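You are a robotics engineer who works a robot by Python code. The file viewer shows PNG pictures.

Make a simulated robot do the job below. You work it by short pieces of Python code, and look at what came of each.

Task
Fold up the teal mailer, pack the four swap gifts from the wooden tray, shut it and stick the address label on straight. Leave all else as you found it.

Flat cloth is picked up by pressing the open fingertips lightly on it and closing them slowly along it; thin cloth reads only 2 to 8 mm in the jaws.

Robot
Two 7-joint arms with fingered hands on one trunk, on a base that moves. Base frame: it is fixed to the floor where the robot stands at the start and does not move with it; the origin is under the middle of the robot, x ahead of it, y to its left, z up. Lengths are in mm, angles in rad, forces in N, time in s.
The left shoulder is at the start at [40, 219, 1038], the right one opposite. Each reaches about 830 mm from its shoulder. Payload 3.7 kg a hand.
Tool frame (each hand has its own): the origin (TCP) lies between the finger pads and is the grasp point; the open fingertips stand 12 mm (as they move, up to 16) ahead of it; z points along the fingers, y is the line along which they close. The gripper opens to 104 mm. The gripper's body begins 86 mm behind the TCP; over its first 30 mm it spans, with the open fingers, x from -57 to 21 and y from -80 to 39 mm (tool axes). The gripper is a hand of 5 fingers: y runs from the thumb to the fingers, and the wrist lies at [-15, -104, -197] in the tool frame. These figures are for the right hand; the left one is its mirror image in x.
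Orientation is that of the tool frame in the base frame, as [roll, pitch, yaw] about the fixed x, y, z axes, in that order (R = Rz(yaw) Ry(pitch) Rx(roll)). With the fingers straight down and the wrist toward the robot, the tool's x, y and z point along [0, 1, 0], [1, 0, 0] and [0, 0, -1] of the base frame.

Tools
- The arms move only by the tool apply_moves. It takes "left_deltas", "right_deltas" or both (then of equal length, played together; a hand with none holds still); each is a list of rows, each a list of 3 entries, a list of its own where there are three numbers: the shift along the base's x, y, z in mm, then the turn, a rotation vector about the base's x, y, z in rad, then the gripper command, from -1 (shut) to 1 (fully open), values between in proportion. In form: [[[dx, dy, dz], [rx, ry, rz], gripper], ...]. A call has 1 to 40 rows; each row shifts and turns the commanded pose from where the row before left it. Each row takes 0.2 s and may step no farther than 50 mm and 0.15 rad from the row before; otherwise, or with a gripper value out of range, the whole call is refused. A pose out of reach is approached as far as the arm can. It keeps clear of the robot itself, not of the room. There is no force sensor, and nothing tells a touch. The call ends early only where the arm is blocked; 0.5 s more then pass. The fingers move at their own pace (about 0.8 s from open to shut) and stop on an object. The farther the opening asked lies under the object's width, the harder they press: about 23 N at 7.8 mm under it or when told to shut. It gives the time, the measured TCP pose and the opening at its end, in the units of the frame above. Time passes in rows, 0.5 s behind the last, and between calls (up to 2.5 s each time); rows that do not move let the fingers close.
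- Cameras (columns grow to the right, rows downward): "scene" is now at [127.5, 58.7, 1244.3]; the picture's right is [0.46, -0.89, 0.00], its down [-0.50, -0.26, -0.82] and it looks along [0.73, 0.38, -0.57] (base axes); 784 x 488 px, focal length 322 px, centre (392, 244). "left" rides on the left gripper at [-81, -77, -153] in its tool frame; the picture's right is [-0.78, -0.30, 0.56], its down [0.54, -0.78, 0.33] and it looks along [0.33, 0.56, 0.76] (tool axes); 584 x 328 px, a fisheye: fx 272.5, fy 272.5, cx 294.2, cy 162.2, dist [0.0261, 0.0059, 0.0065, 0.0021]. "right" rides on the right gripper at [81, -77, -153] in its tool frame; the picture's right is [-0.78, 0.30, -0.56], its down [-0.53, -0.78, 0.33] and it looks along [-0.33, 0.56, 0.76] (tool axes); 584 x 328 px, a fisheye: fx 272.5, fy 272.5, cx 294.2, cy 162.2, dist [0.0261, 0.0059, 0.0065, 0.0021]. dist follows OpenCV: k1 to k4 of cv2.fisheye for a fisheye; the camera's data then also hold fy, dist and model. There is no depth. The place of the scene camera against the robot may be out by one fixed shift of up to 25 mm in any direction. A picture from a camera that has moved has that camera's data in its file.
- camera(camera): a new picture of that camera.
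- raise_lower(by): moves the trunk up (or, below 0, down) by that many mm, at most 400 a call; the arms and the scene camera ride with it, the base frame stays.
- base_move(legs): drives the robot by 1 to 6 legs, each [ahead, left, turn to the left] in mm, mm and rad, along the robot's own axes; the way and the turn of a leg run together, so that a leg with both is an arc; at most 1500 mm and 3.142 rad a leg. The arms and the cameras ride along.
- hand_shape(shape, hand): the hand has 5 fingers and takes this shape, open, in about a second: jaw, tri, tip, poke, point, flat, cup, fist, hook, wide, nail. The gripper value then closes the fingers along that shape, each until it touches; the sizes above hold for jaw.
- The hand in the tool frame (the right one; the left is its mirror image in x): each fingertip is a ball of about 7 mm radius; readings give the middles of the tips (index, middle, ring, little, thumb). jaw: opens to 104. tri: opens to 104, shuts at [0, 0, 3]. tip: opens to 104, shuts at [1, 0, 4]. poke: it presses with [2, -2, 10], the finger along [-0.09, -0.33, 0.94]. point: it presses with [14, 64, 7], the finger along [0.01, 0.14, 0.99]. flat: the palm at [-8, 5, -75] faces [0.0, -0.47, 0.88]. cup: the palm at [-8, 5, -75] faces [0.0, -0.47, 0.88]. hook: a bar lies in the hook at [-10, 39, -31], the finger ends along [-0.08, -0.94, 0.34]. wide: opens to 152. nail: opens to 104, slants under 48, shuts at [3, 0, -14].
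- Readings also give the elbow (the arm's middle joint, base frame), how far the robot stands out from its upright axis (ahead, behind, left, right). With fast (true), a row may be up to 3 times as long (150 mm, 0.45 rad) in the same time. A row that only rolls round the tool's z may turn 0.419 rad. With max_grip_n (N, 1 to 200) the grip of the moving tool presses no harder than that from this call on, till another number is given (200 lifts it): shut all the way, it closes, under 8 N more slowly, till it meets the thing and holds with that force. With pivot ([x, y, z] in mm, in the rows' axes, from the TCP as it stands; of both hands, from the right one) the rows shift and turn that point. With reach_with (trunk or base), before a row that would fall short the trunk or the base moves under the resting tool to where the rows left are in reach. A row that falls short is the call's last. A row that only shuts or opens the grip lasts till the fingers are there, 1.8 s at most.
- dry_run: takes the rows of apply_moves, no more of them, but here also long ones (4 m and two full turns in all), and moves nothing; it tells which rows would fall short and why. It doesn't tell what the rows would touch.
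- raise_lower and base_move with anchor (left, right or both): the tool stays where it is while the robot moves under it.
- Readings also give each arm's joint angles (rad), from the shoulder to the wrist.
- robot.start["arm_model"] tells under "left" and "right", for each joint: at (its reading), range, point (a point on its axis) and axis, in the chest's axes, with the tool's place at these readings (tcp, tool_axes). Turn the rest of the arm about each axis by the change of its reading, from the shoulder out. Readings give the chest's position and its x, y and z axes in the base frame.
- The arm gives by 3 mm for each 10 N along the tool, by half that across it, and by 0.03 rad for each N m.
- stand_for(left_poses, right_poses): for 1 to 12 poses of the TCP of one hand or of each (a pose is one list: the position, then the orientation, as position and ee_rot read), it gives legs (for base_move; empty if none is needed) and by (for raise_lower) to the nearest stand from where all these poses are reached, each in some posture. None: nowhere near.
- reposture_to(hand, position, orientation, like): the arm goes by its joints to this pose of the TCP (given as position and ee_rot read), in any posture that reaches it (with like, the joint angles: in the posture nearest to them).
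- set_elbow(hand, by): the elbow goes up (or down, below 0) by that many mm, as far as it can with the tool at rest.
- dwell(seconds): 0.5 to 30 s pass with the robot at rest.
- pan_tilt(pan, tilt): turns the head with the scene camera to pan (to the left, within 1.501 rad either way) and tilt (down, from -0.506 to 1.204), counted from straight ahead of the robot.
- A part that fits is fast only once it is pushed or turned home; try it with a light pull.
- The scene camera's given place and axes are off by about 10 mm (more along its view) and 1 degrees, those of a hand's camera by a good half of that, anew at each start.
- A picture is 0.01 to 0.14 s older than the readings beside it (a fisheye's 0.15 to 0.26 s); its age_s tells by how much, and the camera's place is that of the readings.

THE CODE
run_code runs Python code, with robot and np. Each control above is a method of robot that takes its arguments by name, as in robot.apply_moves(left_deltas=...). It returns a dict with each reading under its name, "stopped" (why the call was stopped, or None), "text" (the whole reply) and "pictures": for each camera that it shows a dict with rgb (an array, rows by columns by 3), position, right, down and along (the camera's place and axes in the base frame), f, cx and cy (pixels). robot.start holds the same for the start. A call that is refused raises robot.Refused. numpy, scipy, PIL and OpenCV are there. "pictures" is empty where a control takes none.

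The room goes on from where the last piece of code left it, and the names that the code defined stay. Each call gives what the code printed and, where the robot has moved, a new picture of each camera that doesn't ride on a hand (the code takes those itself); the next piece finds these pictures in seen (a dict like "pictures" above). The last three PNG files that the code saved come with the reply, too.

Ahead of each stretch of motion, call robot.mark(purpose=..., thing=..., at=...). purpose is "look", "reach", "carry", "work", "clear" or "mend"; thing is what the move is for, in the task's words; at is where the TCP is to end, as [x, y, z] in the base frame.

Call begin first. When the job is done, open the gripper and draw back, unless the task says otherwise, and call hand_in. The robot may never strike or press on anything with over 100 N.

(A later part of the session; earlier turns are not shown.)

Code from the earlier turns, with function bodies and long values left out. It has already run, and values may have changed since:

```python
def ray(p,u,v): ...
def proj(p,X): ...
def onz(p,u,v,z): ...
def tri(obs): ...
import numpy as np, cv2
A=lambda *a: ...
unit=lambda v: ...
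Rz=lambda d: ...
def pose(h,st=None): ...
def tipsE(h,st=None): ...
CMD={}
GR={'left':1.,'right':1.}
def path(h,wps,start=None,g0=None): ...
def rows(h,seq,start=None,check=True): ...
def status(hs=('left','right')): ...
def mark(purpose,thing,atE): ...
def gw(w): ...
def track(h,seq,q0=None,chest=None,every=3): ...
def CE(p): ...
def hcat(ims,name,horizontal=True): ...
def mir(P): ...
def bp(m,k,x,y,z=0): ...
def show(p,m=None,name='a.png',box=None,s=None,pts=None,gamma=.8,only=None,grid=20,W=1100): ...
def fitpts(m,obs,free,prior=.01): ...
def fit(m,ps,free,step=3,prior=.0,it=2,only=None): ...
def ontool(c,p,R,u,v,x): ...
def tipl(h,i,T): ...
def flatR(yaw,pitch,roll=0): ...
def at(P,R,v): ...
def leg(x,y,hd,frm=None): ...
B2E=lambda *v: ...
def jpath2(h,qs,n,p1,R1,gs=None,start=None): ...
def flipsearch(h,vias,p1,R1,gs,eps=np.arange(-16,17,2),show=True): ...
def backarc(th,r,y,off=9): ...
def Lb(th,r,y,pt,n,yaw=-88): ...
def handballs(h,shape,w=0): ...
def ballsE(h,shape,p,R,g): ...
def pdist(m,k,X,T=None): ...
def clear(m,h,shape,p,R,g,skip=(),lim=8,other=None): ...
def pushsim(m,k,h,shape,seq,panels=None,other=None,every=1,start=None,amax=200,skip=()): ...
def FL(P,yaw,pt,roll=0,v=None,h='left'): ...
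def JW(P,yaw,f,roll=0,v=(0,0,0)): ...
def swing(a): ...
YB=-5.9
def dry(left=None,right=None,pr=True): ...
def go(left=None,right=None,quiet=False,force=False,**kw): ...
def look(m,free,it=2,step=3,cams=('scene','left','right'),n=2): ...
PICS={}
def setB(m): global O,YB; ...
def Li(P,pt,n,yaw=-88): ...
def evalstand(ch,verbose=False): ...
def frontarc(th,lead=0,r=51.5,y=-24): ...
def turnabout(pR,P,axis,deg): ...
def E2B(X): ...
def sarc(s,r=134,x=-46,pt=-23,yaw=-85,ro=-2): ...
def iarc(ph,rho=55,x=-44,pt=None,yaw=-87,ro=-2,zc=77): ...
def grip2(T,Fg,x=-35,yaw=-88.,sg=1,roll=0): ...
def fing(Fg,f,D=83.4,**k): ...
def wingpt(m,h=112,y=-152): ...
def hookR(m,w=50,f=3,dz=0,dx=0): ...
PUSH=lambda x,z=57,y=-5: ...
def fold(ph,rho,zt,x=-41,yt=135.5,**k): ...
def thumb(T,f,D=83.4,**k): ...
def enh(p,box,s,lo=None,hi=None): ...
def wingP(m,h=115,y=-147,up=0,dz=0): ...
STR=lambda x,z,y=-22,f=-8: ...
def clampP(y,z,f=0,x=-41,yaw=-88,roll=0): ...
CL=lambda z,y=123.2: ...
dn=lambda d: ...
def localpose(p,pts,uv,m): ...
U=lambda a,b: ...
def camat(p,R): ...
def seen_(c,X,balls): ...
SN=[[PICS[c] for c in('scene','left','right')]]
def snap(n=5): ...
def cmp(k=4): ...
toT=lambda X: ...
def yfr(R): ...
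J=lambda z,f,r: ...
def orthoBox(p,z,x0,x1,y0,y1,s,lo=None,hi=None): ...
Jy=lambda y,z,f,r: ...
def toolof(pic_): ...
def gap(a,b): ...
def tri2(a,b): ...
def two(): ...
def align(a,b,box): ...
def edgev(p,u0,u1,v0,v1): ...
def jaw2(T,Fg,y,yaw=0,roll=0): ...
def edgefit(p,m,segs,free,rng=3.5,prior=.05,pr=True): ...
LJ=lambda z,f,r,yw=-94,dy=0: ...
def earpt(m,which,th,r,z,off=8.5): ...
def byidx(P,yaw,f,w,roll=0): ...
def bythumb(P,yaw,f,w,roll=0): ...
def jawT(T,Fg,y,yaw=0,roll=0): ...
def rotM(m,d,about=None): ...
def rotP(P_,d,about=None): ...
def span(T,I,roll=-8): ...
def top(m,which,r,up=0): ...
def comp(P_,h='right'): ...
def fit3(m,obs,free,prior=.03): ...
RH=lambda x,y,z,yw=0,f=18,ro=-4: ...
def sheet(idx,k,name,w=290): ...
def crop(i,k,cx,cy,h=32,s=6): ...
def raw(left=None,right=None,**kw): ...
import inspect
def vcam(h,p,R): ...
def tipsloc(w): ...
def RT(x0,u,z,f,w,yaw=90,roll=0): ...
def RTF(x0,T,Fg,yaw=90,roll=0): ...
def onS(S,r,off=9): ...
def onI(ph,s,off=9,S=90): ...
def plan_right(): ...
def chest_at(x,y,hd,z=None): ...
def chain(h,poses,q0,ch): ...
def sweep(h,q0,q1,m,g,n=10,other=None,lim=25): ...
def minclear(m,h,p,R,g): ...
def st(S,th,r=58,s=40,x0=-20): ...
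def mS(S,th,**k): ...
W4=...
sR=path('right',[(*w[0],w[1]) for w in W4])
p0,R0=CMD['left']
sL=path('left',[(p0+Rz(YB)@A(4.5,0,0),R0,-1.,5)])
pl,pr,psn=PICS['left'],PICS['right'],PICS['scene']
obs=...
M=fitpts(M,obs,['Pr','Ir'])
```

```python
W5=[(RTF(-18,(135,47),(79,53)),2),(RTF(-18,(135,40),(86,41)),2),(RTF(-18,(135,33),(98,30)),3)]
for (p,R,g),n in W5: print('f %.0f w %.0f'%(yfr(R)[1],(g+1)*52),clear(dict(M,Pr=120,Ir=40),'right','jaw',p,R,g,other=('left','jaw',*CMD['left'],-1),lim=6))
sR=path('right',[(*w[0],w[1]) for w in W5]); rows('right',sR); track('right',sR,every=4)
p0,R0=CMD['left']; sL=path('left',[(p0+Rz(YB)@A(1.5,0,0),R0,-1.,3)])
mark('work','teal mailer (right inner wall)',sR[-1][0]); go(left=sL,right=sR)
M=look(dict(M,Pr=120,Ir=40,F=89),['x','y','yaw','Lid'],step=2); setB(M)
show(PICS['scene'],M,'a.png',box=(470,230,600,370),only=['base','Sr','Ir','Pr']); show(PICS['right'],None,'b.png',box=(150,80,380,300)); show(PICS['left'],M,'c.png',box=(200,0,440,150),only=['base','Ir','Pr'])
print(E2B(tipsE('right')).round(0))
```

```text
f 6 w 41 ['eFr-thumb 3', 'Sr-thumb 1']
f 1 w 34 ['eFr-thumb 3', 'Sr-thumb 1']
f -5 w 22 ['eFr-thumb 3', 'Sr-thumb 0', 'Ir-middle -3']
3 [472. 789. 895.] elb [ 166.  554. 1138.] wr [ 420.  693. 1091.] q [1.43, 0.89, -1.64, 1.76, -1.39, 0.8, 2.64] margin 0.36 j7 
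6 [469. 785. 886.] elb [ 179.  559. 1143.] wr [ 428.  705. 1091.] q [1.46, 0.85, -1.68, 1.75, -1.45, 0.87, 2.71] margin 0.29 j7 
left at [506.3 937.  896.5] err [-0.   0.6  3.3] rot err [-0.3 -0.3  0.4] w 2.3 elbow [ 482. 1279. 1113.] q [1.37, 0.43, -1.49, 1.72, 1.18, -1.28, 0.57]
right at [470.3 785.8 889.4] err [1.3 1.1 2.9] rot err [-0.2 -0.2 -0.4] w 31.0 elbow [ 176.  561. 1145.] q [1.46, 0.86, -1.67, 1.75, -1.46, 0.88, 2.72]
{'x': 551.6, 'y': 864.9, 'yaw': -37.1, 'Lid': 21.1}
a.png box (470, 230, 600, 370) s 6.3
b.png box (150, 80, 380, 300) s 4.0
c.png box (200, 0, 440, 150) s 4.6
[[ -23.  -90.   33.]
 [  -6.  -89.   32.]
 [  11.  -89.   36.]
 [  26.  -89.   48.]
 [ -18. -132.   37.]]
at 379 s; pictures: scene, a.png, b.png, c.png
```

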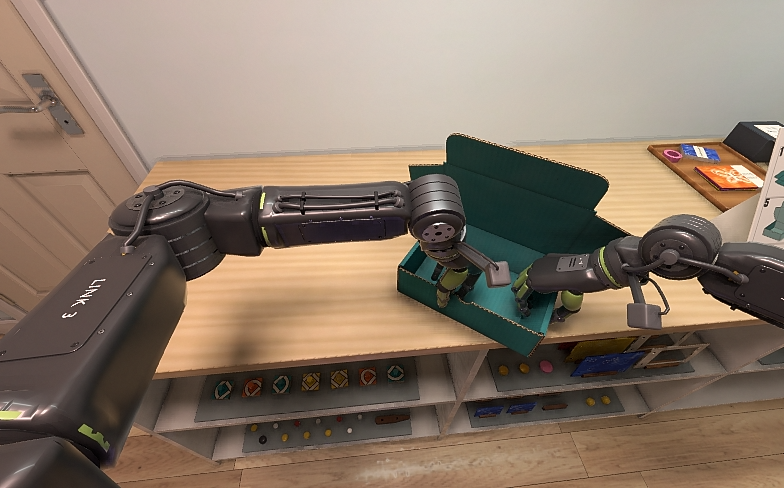

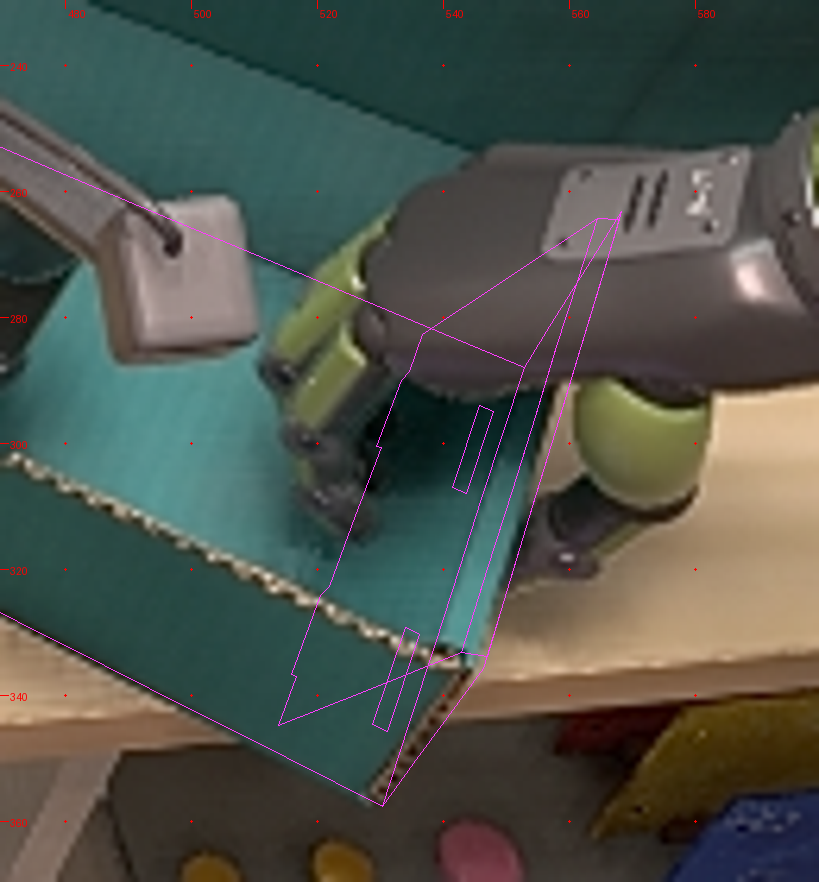

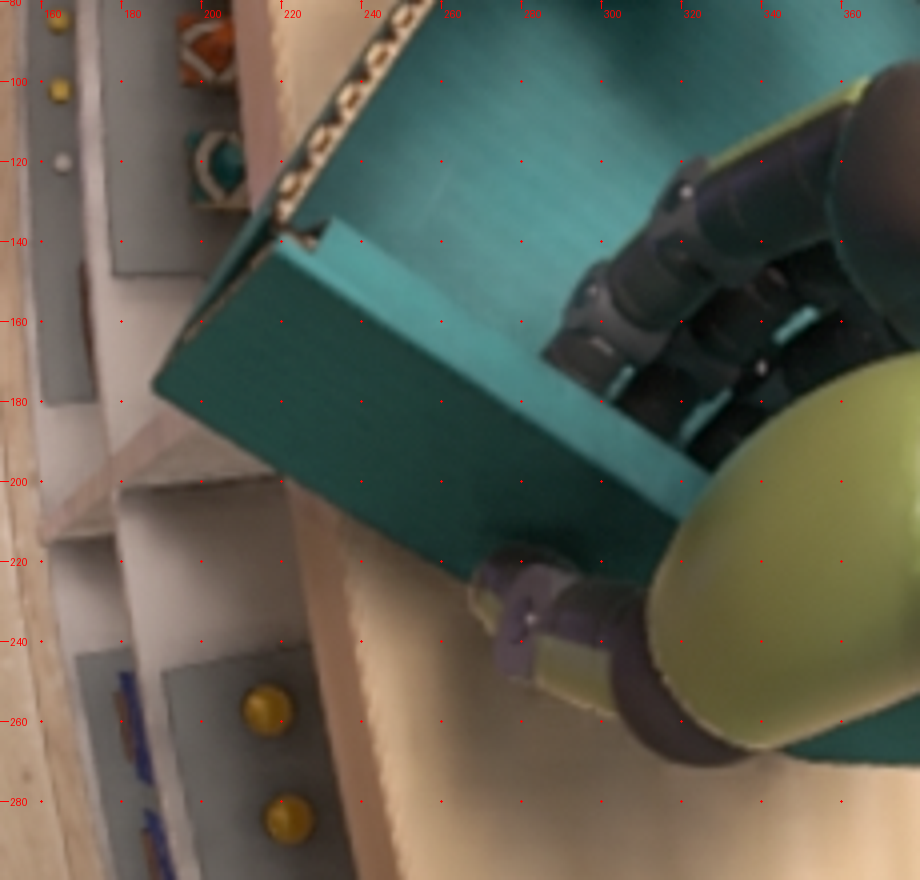

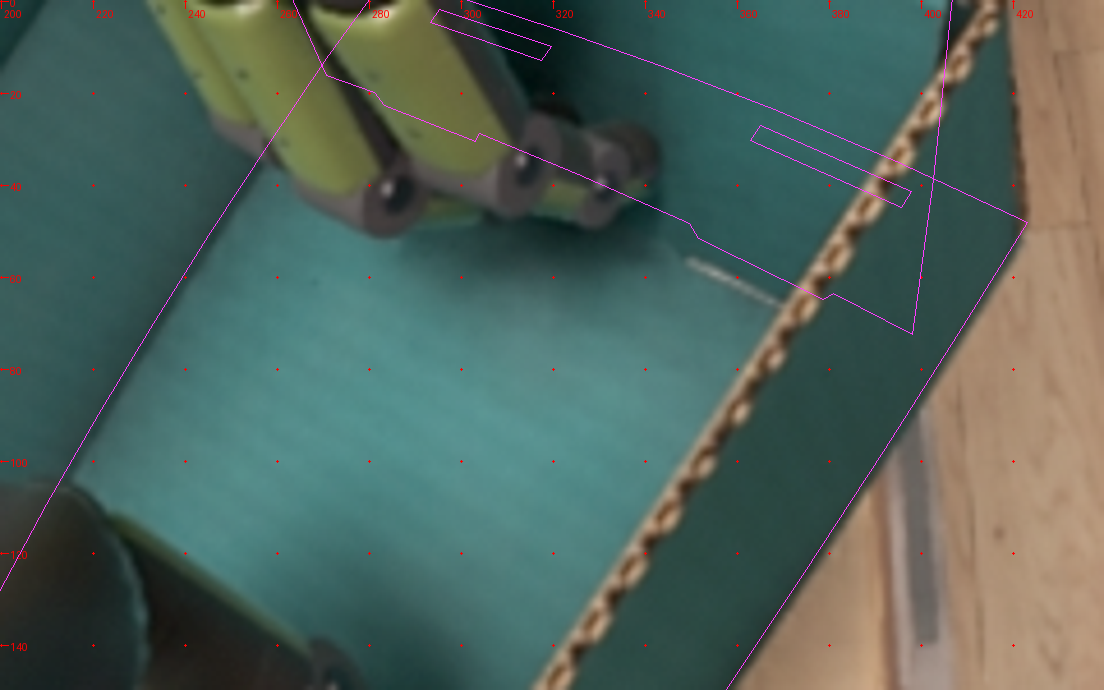

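```python
snap(5); psn,pl,pr=SN[-1]
M=fit(M,[psn,pl,pr],['x','y','yaw','Lid','roll','z'],step=1.5)
cl_=CE(pl)
for uv in((349,57),(360,62),(369,66)): print(E2B(onz(cl_,uv,852)).round(1) if True else 0)
hcat([enh(pr,(200,115,270,175),11),enh(psn,(525,290,565,350),11)],'a.png')
hcat([enh(pl,(320,0,425,90),9)],'b.png')
status()
```

```text
{'x': 553.3, 'y': 864.7, 'yaw': -37.4, 'Lid': 20.2, 'roll': -0.4, 'z': 847.6}
Traceback (most recent call last):
  File "code244", line 4, in <module>
    for uv in((349,57),(360,62),(369,66)): print(E2B(onz(cl_,uv,852)).round(1) if True else 0)
                                                     ~~~^^^^^^^^^^^^
TypeError: onz() missing 1 required positional argument: 'z'
at 379 s; pictures: none, as the robot has not moved
```

```python
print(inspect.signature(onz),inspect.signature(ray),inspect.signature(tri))
M.update(roll=0,z=852); M=fit(M,[psn,pl,pr],['x','y','yaw','Lid'],step=1.5); setB(M)
for uv in((349,57),(360,62),(369,66)): print(E2B(onz(cl_,*uv,852)).round(1),E2B(onz(cl_,*uv,857)).round(1))
hcat([enh(pr,(200,115,270,175),11),enh(psn,(525,290,565,350),11)],'a.png')
hcat([enh(pl,(320,0,425,90),9)],'b.png')
status(); print(E2B(tipsE('right')).round(1))
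```

```text
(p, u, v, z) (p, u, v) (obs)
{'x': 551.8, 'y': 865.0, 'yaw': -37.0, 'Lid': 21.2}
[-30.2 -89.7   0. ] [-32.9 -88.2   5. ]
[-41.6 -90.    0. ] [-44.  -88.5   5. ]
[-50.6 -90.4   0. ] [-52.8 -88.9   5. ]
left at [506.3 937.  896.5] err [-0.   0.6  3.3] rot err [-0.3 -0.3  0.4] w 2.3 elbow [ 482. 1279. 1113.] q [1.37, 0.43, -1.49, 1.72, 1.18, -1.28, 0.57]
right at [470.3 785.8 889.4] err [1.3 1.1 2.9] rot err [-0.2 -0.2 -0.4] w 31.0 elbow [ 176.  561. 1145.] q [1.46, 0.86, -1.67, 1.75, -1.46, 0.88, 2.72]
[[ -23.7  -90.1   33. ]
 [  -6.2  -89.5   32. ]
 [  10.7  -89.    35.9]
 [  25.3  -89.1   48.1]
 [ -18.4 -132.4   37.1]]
at 379 s; pictures: a.png, b.png
```

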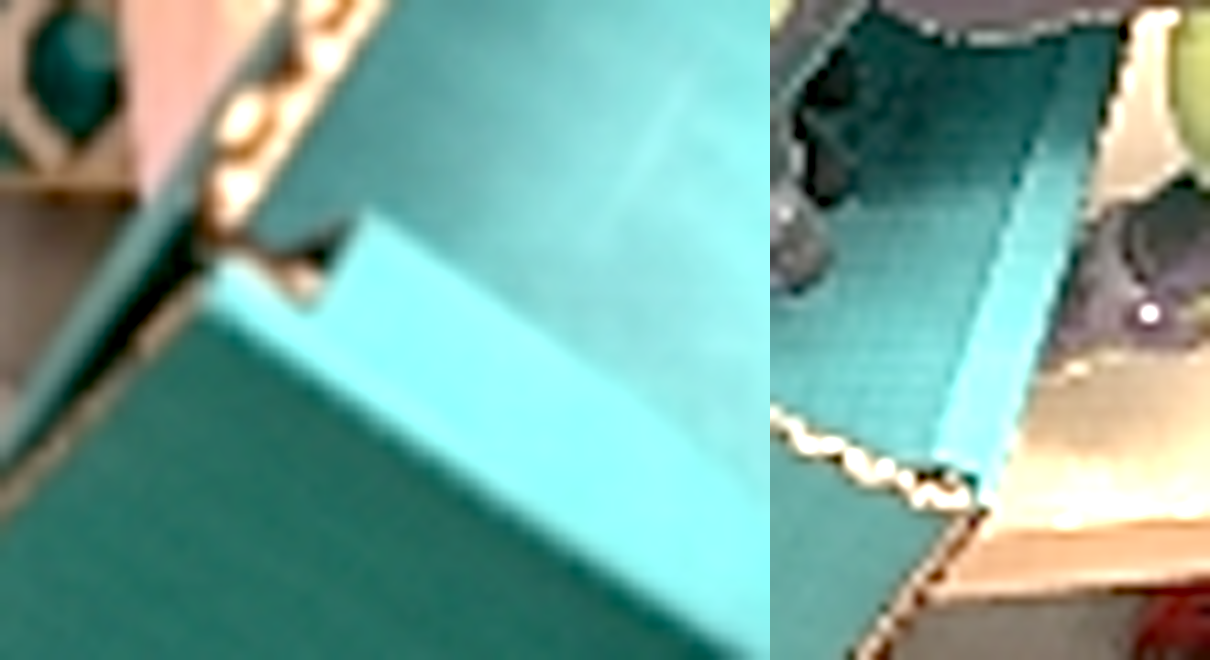

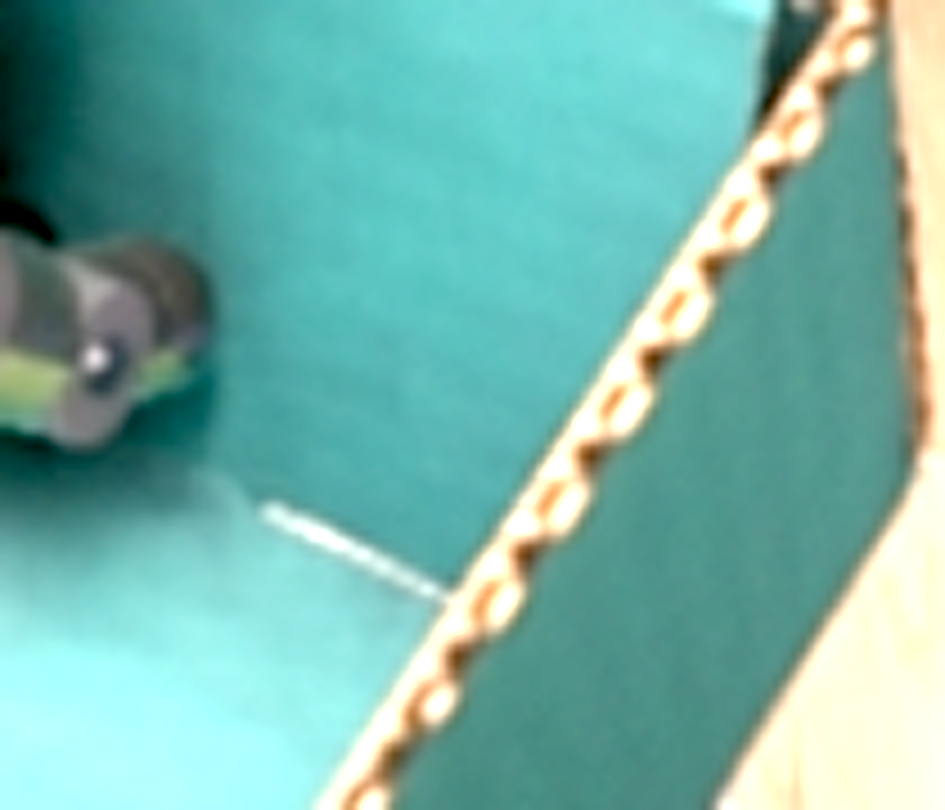

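```python
print(E2B(CMD['right'][0]).round(1),yfr(CMD['right'][1]))
def RJ(u,z,f,x0=-18,yaw=90,roll=0): return JW((x0,-u,z),yaw,f,roll)
sR=path('right',[(*RJ(115,39,0),gw(20),2),(*RJ(119.5,40.5,3),gw(11),2),(*RJ(123.5,40.5,4),gw(2),3)])
mark('work','teal mailer (right inner wall)',sR[-1][0]); go(right=sR); status(['left'])
snap(5); psn,pl,pr=SN[-1]; M=fit(M,[psn,pl,pr],['x','y','yaw','Lid'],step=1.5); setB(M)
hcat([enh(pr,(190,110,290,190),8),enh(psn,(505,280,565,350),9)],'a.png')
hcat([enh(pl,(280,0,425,90),7)],'b.png')
print(E2B(tipsE('right')).round(1))
```

```text
[ -17.8 -113.9   34.5] [90.2 -4.6  0. ]
right at [462.6 779.2 892.1] err [-0.5  2.  -0.4] rot err [-0.2  0.3  0.1] w 16.9 elbow [ 142.  544. 1134.] q [1.38, 0.96, -1.61, 1.79, -1.35, 0.77, 2.57]
left at [504.5 934.9 896.8] err [-1.8 -1.5  3.6] rot err [-0.5 -0.2  0.3] w 2.3 elbow [ 482. 1279. 1113.] q [1.37, 0.43, -1.49, 1.72, 1.18, -1.27, 0.57]
{'x': 549.5, 'y': 862.1, 'yaw': -38.4, 'Lid': 20.8}
[[ -23.9 -102.3   37. ]
 [  -5.1 -101.3   37.6]
 [  11.1 -101.6   40.9]
 [  25.9 -104.6   52.7]
 [ -17.8 -132.    37.9]]
at 381 s; pictures: scene, a.png, b.png
```

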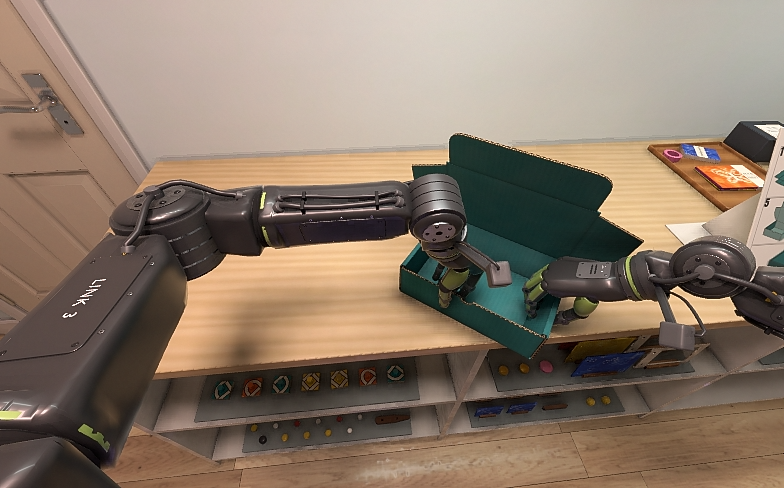

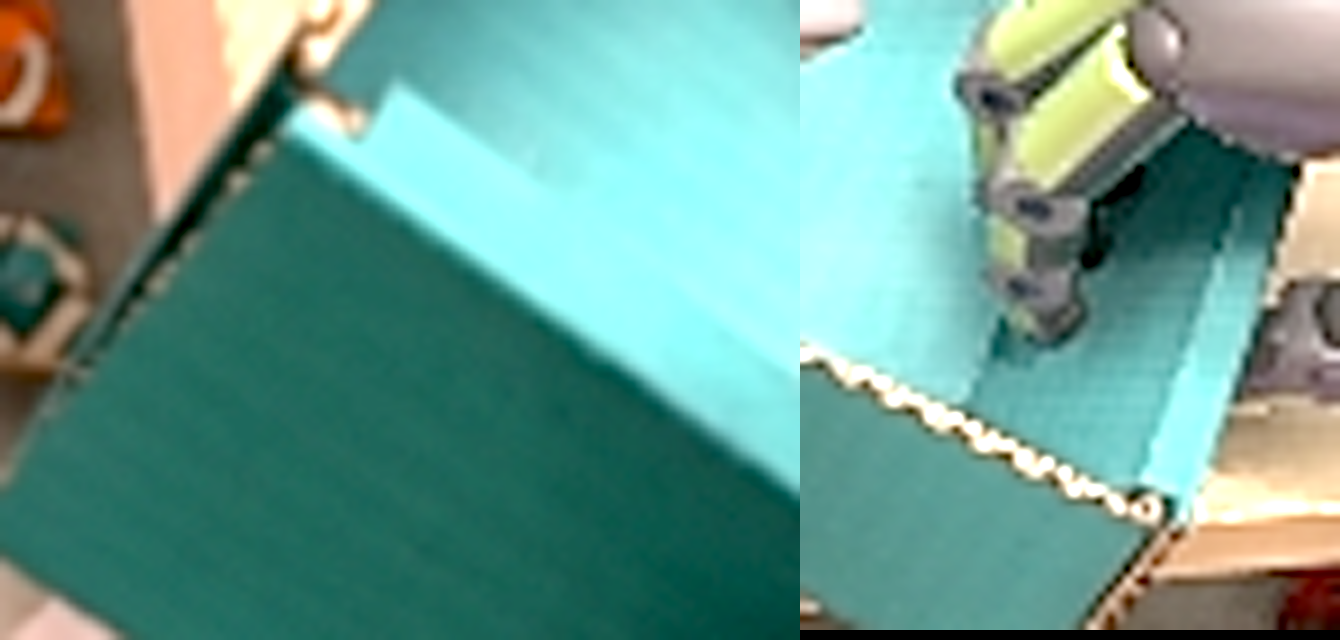

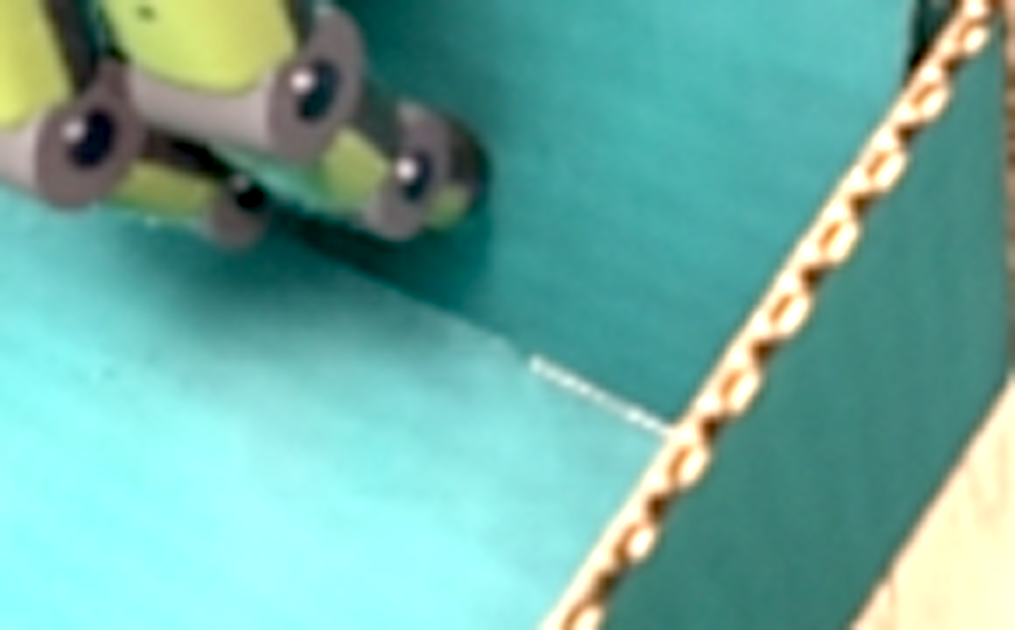

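```python
cs_,cl_,cr_=CE(psn),CE(pl),CE(pr)
print('tab L',E2B(onz(cl_,356.4,51.7,853)).round(1),E2B(onz(cl_,375,61.5,853)).round(1),'foot S',E2B(onz(cs_,523.9,324.4,854)).round(1))
def tr(obs):
    Aa=np.zeros((3,3)); b=np.zeros(3)
    for c,u,v in obs:
        d=ray(c,u,v); d=d[1] if isinstance(d,tuple) else d; d=unit(d); Pm=np.eye(3)-np.outer(d,d); Aa+=Pm; b+=Pm@c['position']
    X=np.linalg.solve(Aa,b); return X,[ (proj(c,X[None])[0]-[u,v]).round(1).tolist() for c,u,v in obs]
for nm,o in(('spine inner',[(cr_,239.4,120),(cs_,542.8,333.9)]),('S top',[(cr_,225.4,125.6),(cs_,547.8,337.8)]),('spine outer',[(cr_,234.8,127.5),(cs_,546.5,335.5)])):
    X,r=tr(o); print(nm,E2B(X).round(1),r)
print(E2B(cr_['position']).round(0),E2B(cs_['position']).round(0),E2B(cl_['position']).round(0))
M.update(Sr=90,Pr=90,Ir=79,F=89.5)
show(pr,M,'a.png',box=(190,100,280,180),only=['Sr','Pr','Ir','F','base']); show(psn,M,'b.png',box=(505,290,565,365),only=['Sr','Pr','Ir','F','base']); show(pl,M,'c.png',box=(280,0,440,100),only=['Sr','Pr','Ir','F','base'])
```

```text
tab L [-31.  -95.5   1. ] [-50.6 -95.2   1. ] foot S [-25.4 -97.3   2. ]
spine inner [ -78.9 -118.8   75.6] [[0.5, -0.0], [0.0, 0.2]]
S top [ -82.6 -126.9   76.4] [[2.2, -0.2], [0.1, 0.8]]
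spine outer [ -78.6 -124.2   75.5] [[0.9, -0.1], [0.0, 0.3]]
[ -90. -209.  180.] [-392.  -50.  512.] [-142.  -29.  208.]
a.png box (190, 100, 280, 180) s 11.0
b.png box (505, 290, 565, 365) s 11.7
c.png box (280, 0, 440, 100) s 6.9
at 381 s; pictures: a.png, b.png, c.png
```

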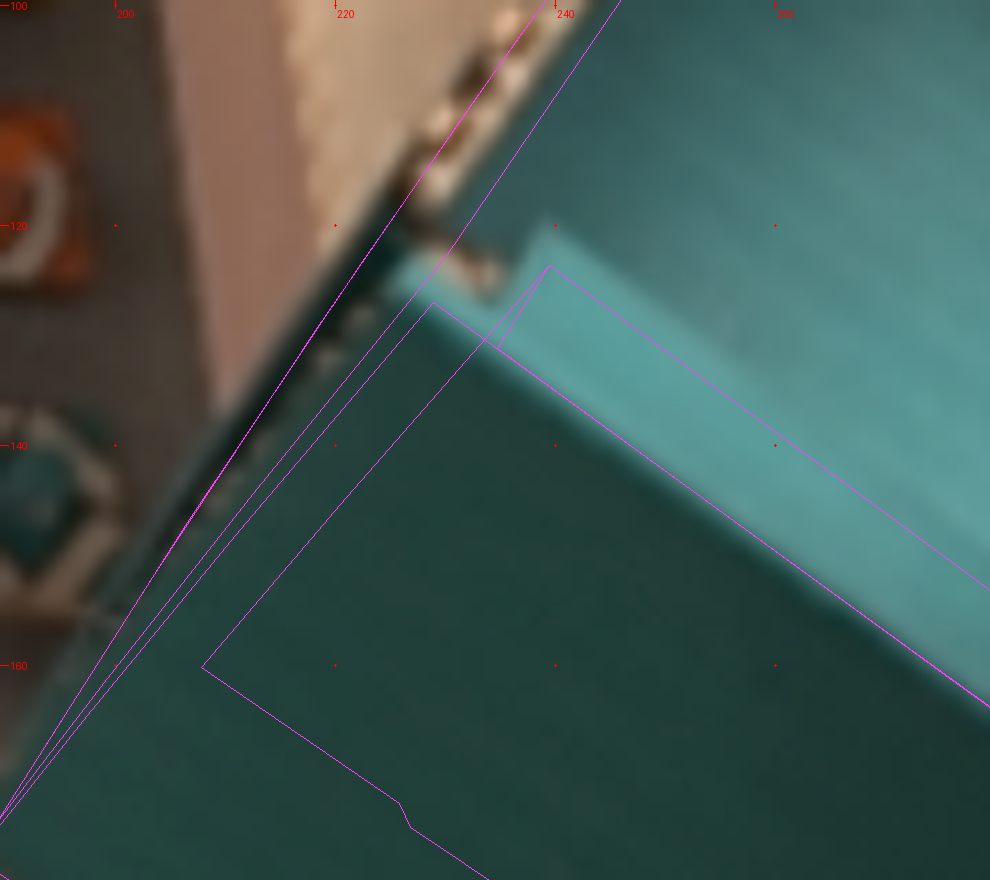

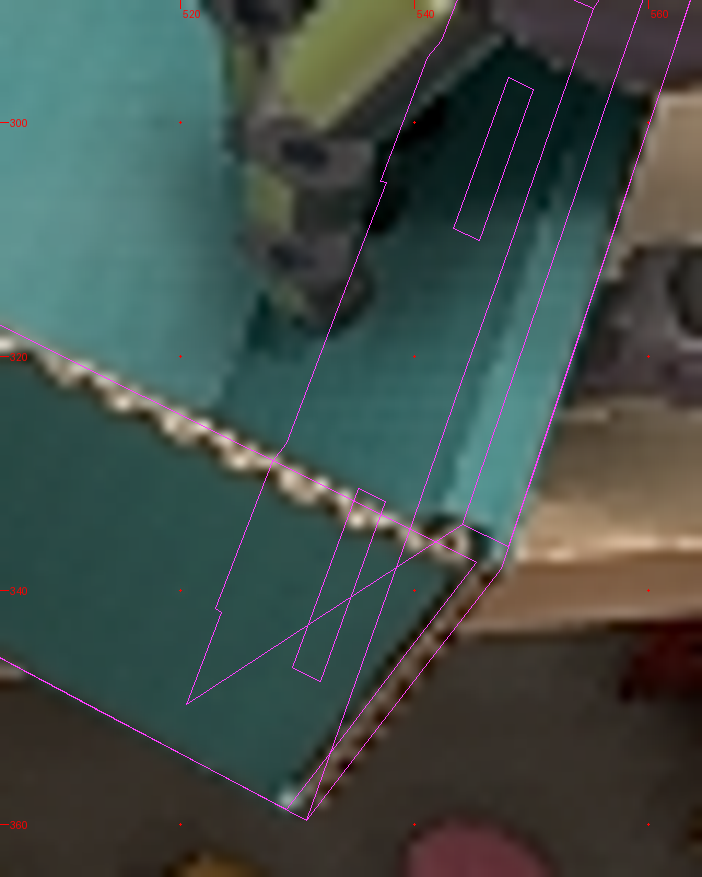

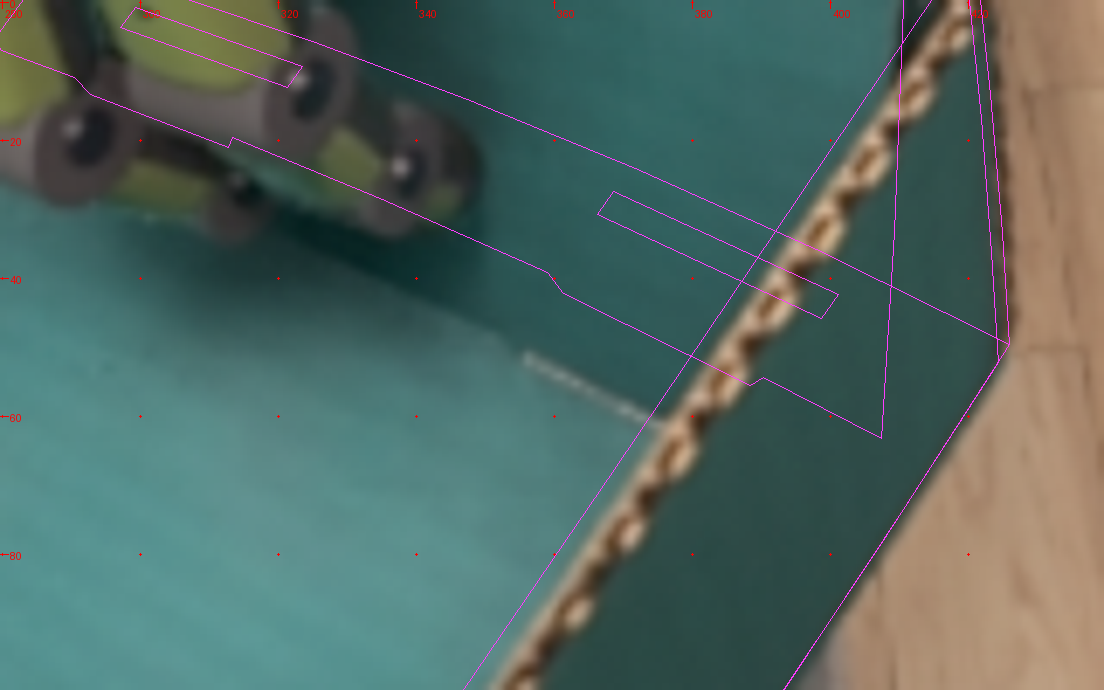

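```python
M.update(Pr=90,Ir=73)
sR=path('right',[(*RJ(115.5,38,2),gw(21),2),(*RJ(114,27,-1),gw(25),2),(*RJ(112.5,16.5,-4),gw(28),2),(*RJ(113,16.5,-3),gw(19),2),(*RJ(118,18,4),gw(9),3),(*RJ(122.5,19.5,10),gw(0),3)])
for s in sR[1::2]: print(clear(M,'right','jaw',*s,other=('left','jaw',*CMD['left'],-1),lim=6))
mark('work','teal mailer (right inner wall)',sR[-1][0]); go(right=sR); status(['left'])
snap(5); psn,pl,pr=SN[-1]; M=fit(M,[psn,pl,pr],['x','y','yaw','Lid'],step=1.5); setB(M)
hcat([enh(pr,(190,70,290,150),8),enh(psn,(505,280,565,350),9)],'a.png')
show(pl,M,'b.png',box=(280,0,440,100),only=['Sr','F','base'])
print(E2B(tipsE('right')).round(1))
```

```text
['eFr-thumb 1', 'Sr-thumb -1', 'Ir-index 1']
['eFr-thumb 2', 'Sr-thumb -1', 'Ir-index 1']
['base-index 4', 'eFr-thumb 2', 'Wr-wrist 3', 'Sr-thumb -1', 'Ir-middle -0']
['base-index 5', 'eFr-thumb -2', 'Wr-wrist 4', 'Sr-thumb -5', 'Ir-index -5']
['eFr-thumb -2', 'Sr-thumb -5', 'Ir-ring -8']
['eFr-thumb -2', 'Sr-thumb -5', 'Ir-index -7']
['eFr-thumb -3', 'eBr-little 1', 'Sr-thumb -5', 'Pr-little 6', 'Ir-index -8']
right at [457.6 777.2 868.5] err [-1.7 -0.1 -3. ] rot err [-0.2  0.2  0.3] w 11.3 elbow [ 125.  544. 1116.] q [1.29, 1.02, -1.6, 1.8, -1.27, 0.63, 2.43]
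left at [506.7 937.2 895. ] err [0.5 0.9 1.8] rot err [-0.3 -0.2  0.4] w 2.0 elbow [ 484. 1282. 1110.] q [1.37, 0.43, -1.49, 1.73, 1.19, -1.28, 0.57]
{'x': 549.3, 'y': 865.4, 'yaw': -39.1, 'Lid': 20.8}
b.png box (280, 0, 440, 100) s 6.9
[[ -20.8 -115.3   15.3]
 [  -3.9 -113.5   15.4]
 [  12.1 -113.8   19.4]
 [  27.2 -114.9   29.9]
 [ -16.3 -133.8   14.3]]
at 384 s; pictures: scene, a.png, b.png
```

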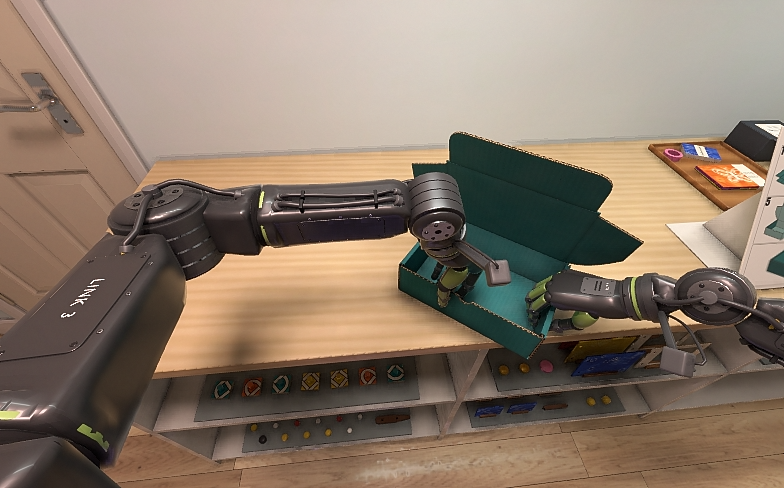

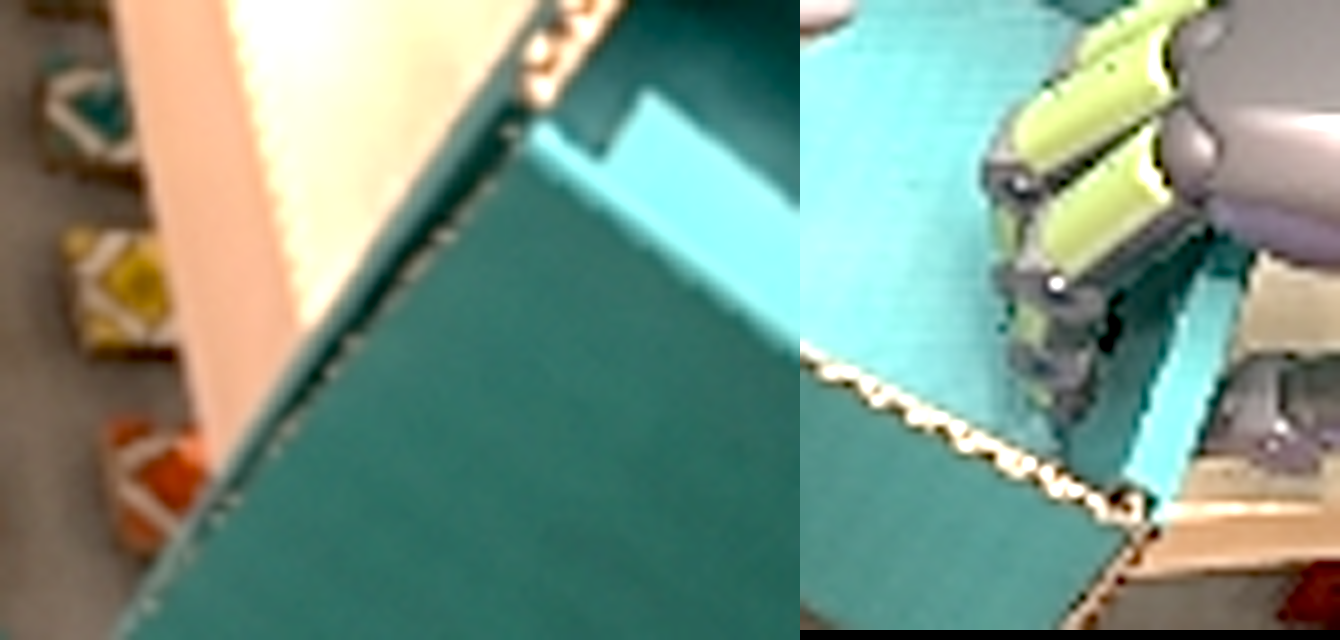

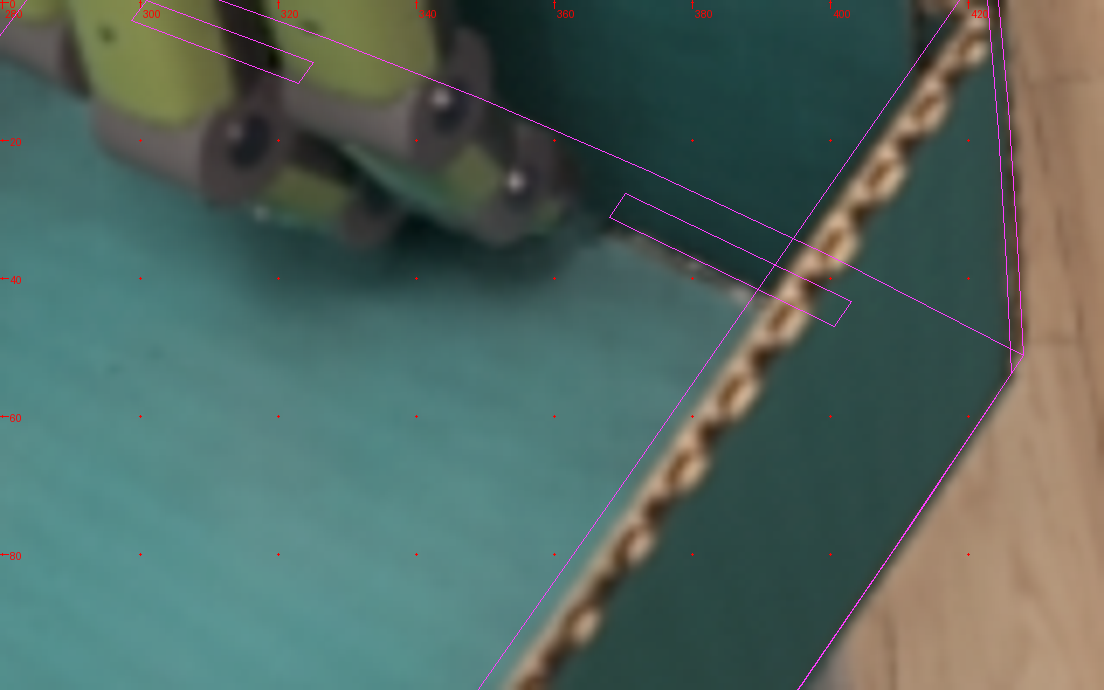

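```python
cs_,cl_,cr_=CE(psn),CE(pl),CE(pr)
for nm,o in(('spine inner',[(cr_,190+648/8,70+90/8),(cs_,505+322/9,280+480/9)]),('S top',[(cr_,190+525/8,70+135/8),(cs_,505+368/9,280+516/9)]),('spine outer',[(cr_,190+605/8,70+165/8),(cs_,505+358/9,280+495/9)])):
    X,r=tr(o); print(nm,E2B(X).round(1),r)
hcat([enh(pl,(350,15,400,55),14,0,170),enh(pl,(395,0,435,30),14,0,200)],'a.png')
hcat([enh(pr,(245,70,285,105),16,40,255),enh(psn,(530,315,555,345),20,30,255)],'b.png')
```

```text
spine inner [ -78.4 -118.9   77.4] [[-0.3, -0.0], [0.0, -0.1]]
S top [ -81.8 -127.4   76.5] [[2.9, 0.0], [-0.1, 0.9]]
spine outer [ -77.5 -124.9   75.8] [[1.1, 0.0], [-0.0, 0.4]]
at 384 s; pictures: a.png, b.png
```

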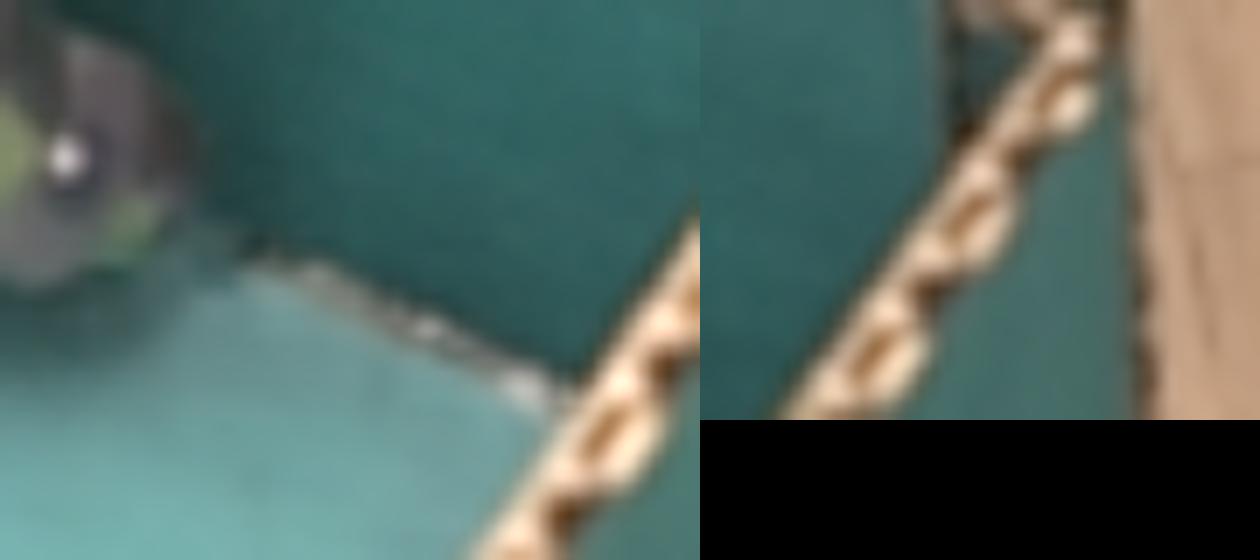

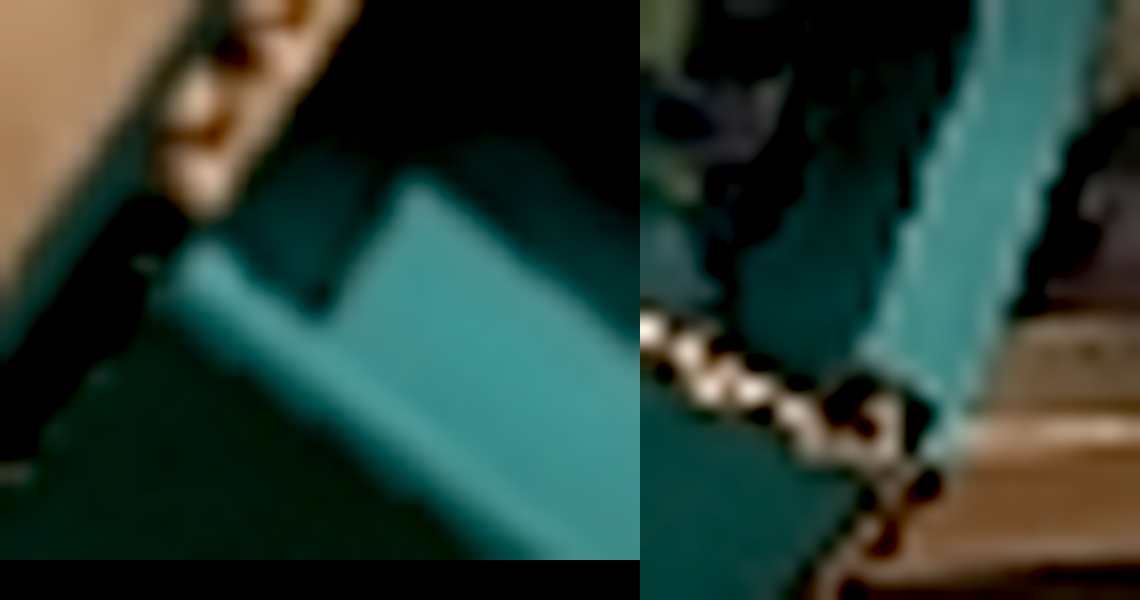

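```python
c=E2B(pose('right')[0]); print(c.round(1),yfr(pose('right')[1]))
u0=-c[1]; x0_=c[0]
sR=path('right',[(*RJ(u0,15.5,4,x0_,91),gw(0),2),(*RJ(u0,13,-1,x0_,91),gw(3),2),(*RJ(u0,13,-1,x0_,91),gw(8),2)])
mark('work','teal mailer (right inner wall)',sR[-1][0]); go(right=sR); status(['left'])
snap(5); psn,pl,pr=SN[-1]; M=fit(M,[psn,pl,pr],['x','y','yaw','Lid'],step=1.5); setB(M)
cs_,cl_,cr_=CE(psn),CE(pl),CE(pr)
uv=proj(cr_,B2E(-78,-122,77)[None])[0].astype(int); us=proj(cs_,B2E(-78,-122,77)[None])[0].astype(int); print(uv,us)
bR=(uv[0]-20,uv[1]-18,uv[0]+20,uv[1]+17); bS=(us[0]-12,us[1]-18,us[0]+13,us[1]+10); print(bR,bS)
hcat([enh(pl,(350,15,400,55),14,0,170),enh(pl,(395,0,435,30),14,0,200)],'a.png')
hcat([enh(pr,bR,16,20,255),enh(psn,bS,20,20,255)],'b.png')
print(E2B(tipsE('right')).round(1))
```

```text
[ -15.5 -126.3   16.5] [91.   9.7  0. ]
right at [457.2 777.4 868. ] err [-0.4  0.2  3. ] rot err [ 0.2 -0.5  0.1] w 11.3 elbow [ 156.  549. 1133.] q [1.4, 0.93, -1.68, 1.79, -1.44, 0.77, 2.66]
left at [504.  936.3 895.2] err [-2.2 -0.   2. ] rot err [-0.3 -0.3  0.2] w 1.9 elbow [ 485. 1278. 1111.] q [1.37, 0.43, -1.49, 1.72, 1.19, -1.28, 0.57]
{'x': 547.3, 'y': 864.2, 'yaw': -39.4, 'Lid': 20.8}
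[262  97] [543 335]
(np.int64(242), np.int64(79), np.int64(282), np.int64(114)) (np.int64(531), np.int64(317), np.int64(556), np.int64(345))
[[ -21.1 -113.1   12.6]
 [  -3.  -111.8   12.8]
 [  12.3 -112.8   16.7]
 [  27.7 -110.9   28.3]
 [ -15.6 -132.9   13.6]]
at 386 s; pictures: scene, a.png, b.png
```

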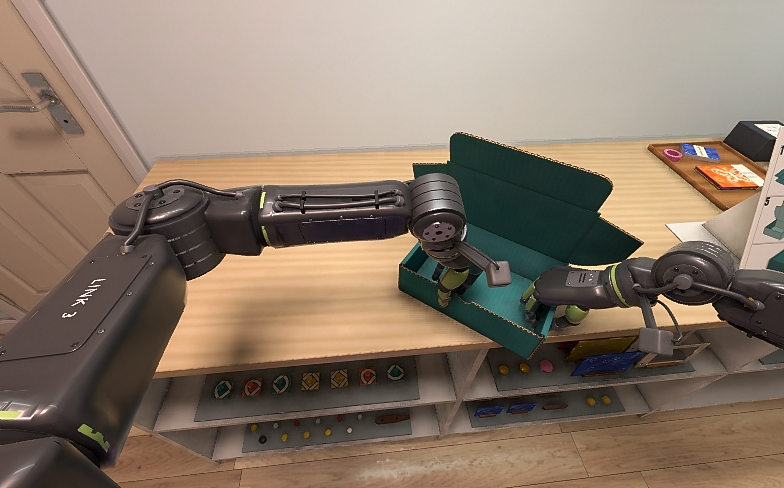

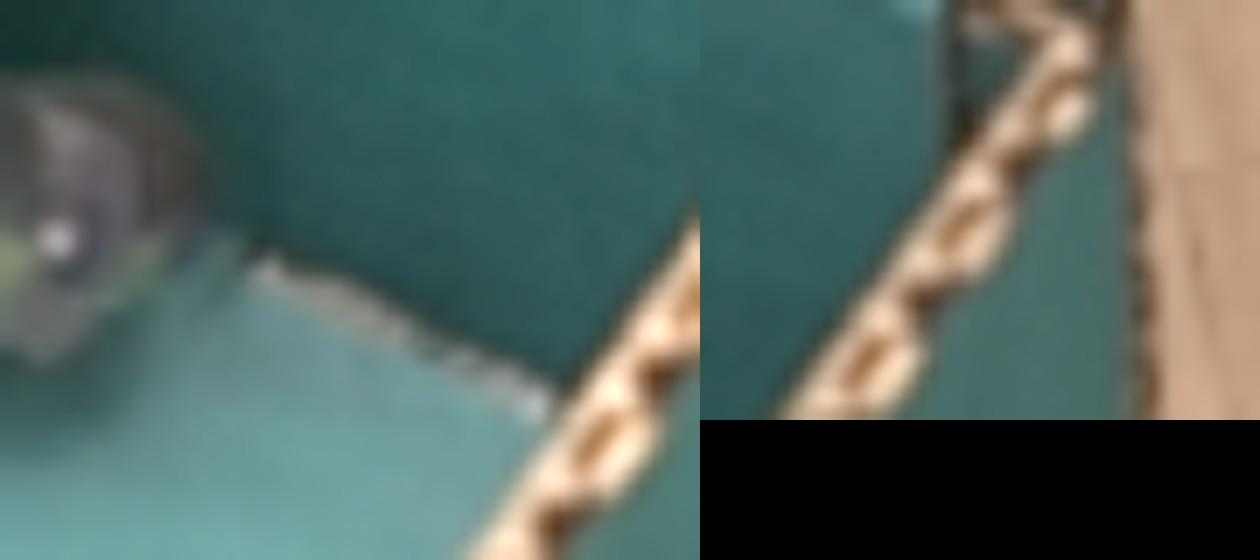

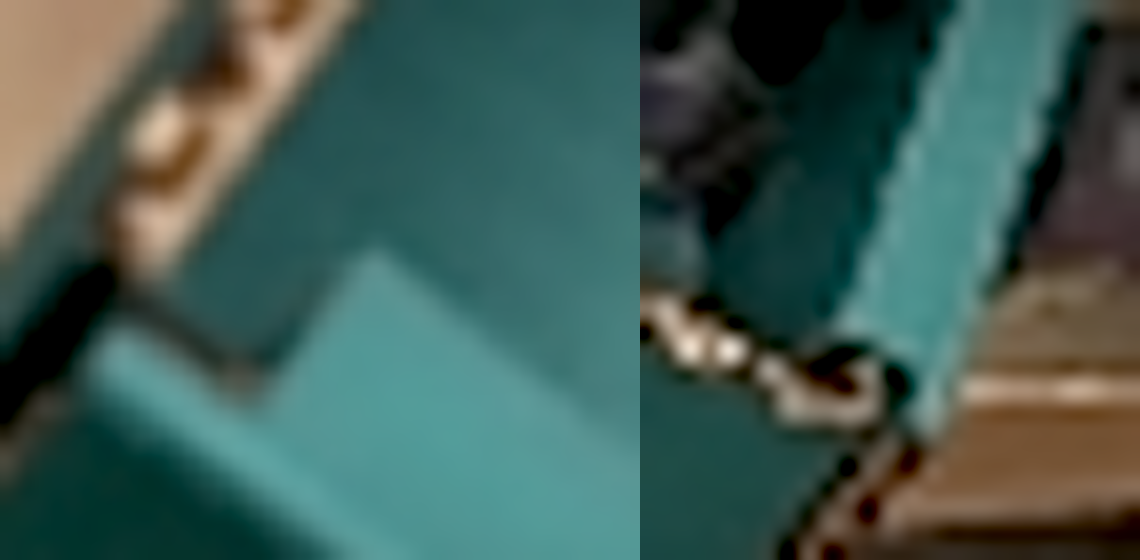

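```python
p0,R0=CMD['right']
sR=path('right',[(p0+A(0,0,5)+Rz(YB)@A(0,5,0),R0,gw(24),3)])
mark('work','teal mailer (right inner wall)',sR[-1][0]); go(right=sR); status(['left'])
snap(5); psn,pl,pr=SN[-1]
hcat([enh(pl,(290,0,430,70),8,0,200)],'a.png')
hcat([enh(pr,(230,70,300,130),9,20,255),enh(psn,(505,280,565,350),9,20,255)],'b.png')
print(E2B(tipsE('right')).round(1))
```

```text
right at [460.9 781.9 869.5] err [ 0.1  0.9 -0.5] rot err [-0.  -0.3 -0. ] w 22.8 elbow [ 158.  552. 1133.] q [1.41, 0.92, -1.68, 1.79, -1.45, 0.77, 2.68]
left at [506.8 937.5 895.3] err [0.5 1.1 2.1] rot err [-0.3 -0.2  0.4] w 1.5 elbow [ 484. 1282. 1110.] q [1.37, 0.43, -1.49, 1.72, 1.19, -1.28, 0.57]
[[ -21.5 -100.7   13.4]
 [  -4.3 -100.7   15.3]
 [  11.   -99.3   16.8]
 [  26.8  -95.9   29.6]
 [ -14.  -138.7   14.4]]
at 387 s; pictures: scene, a.png, b.png
```

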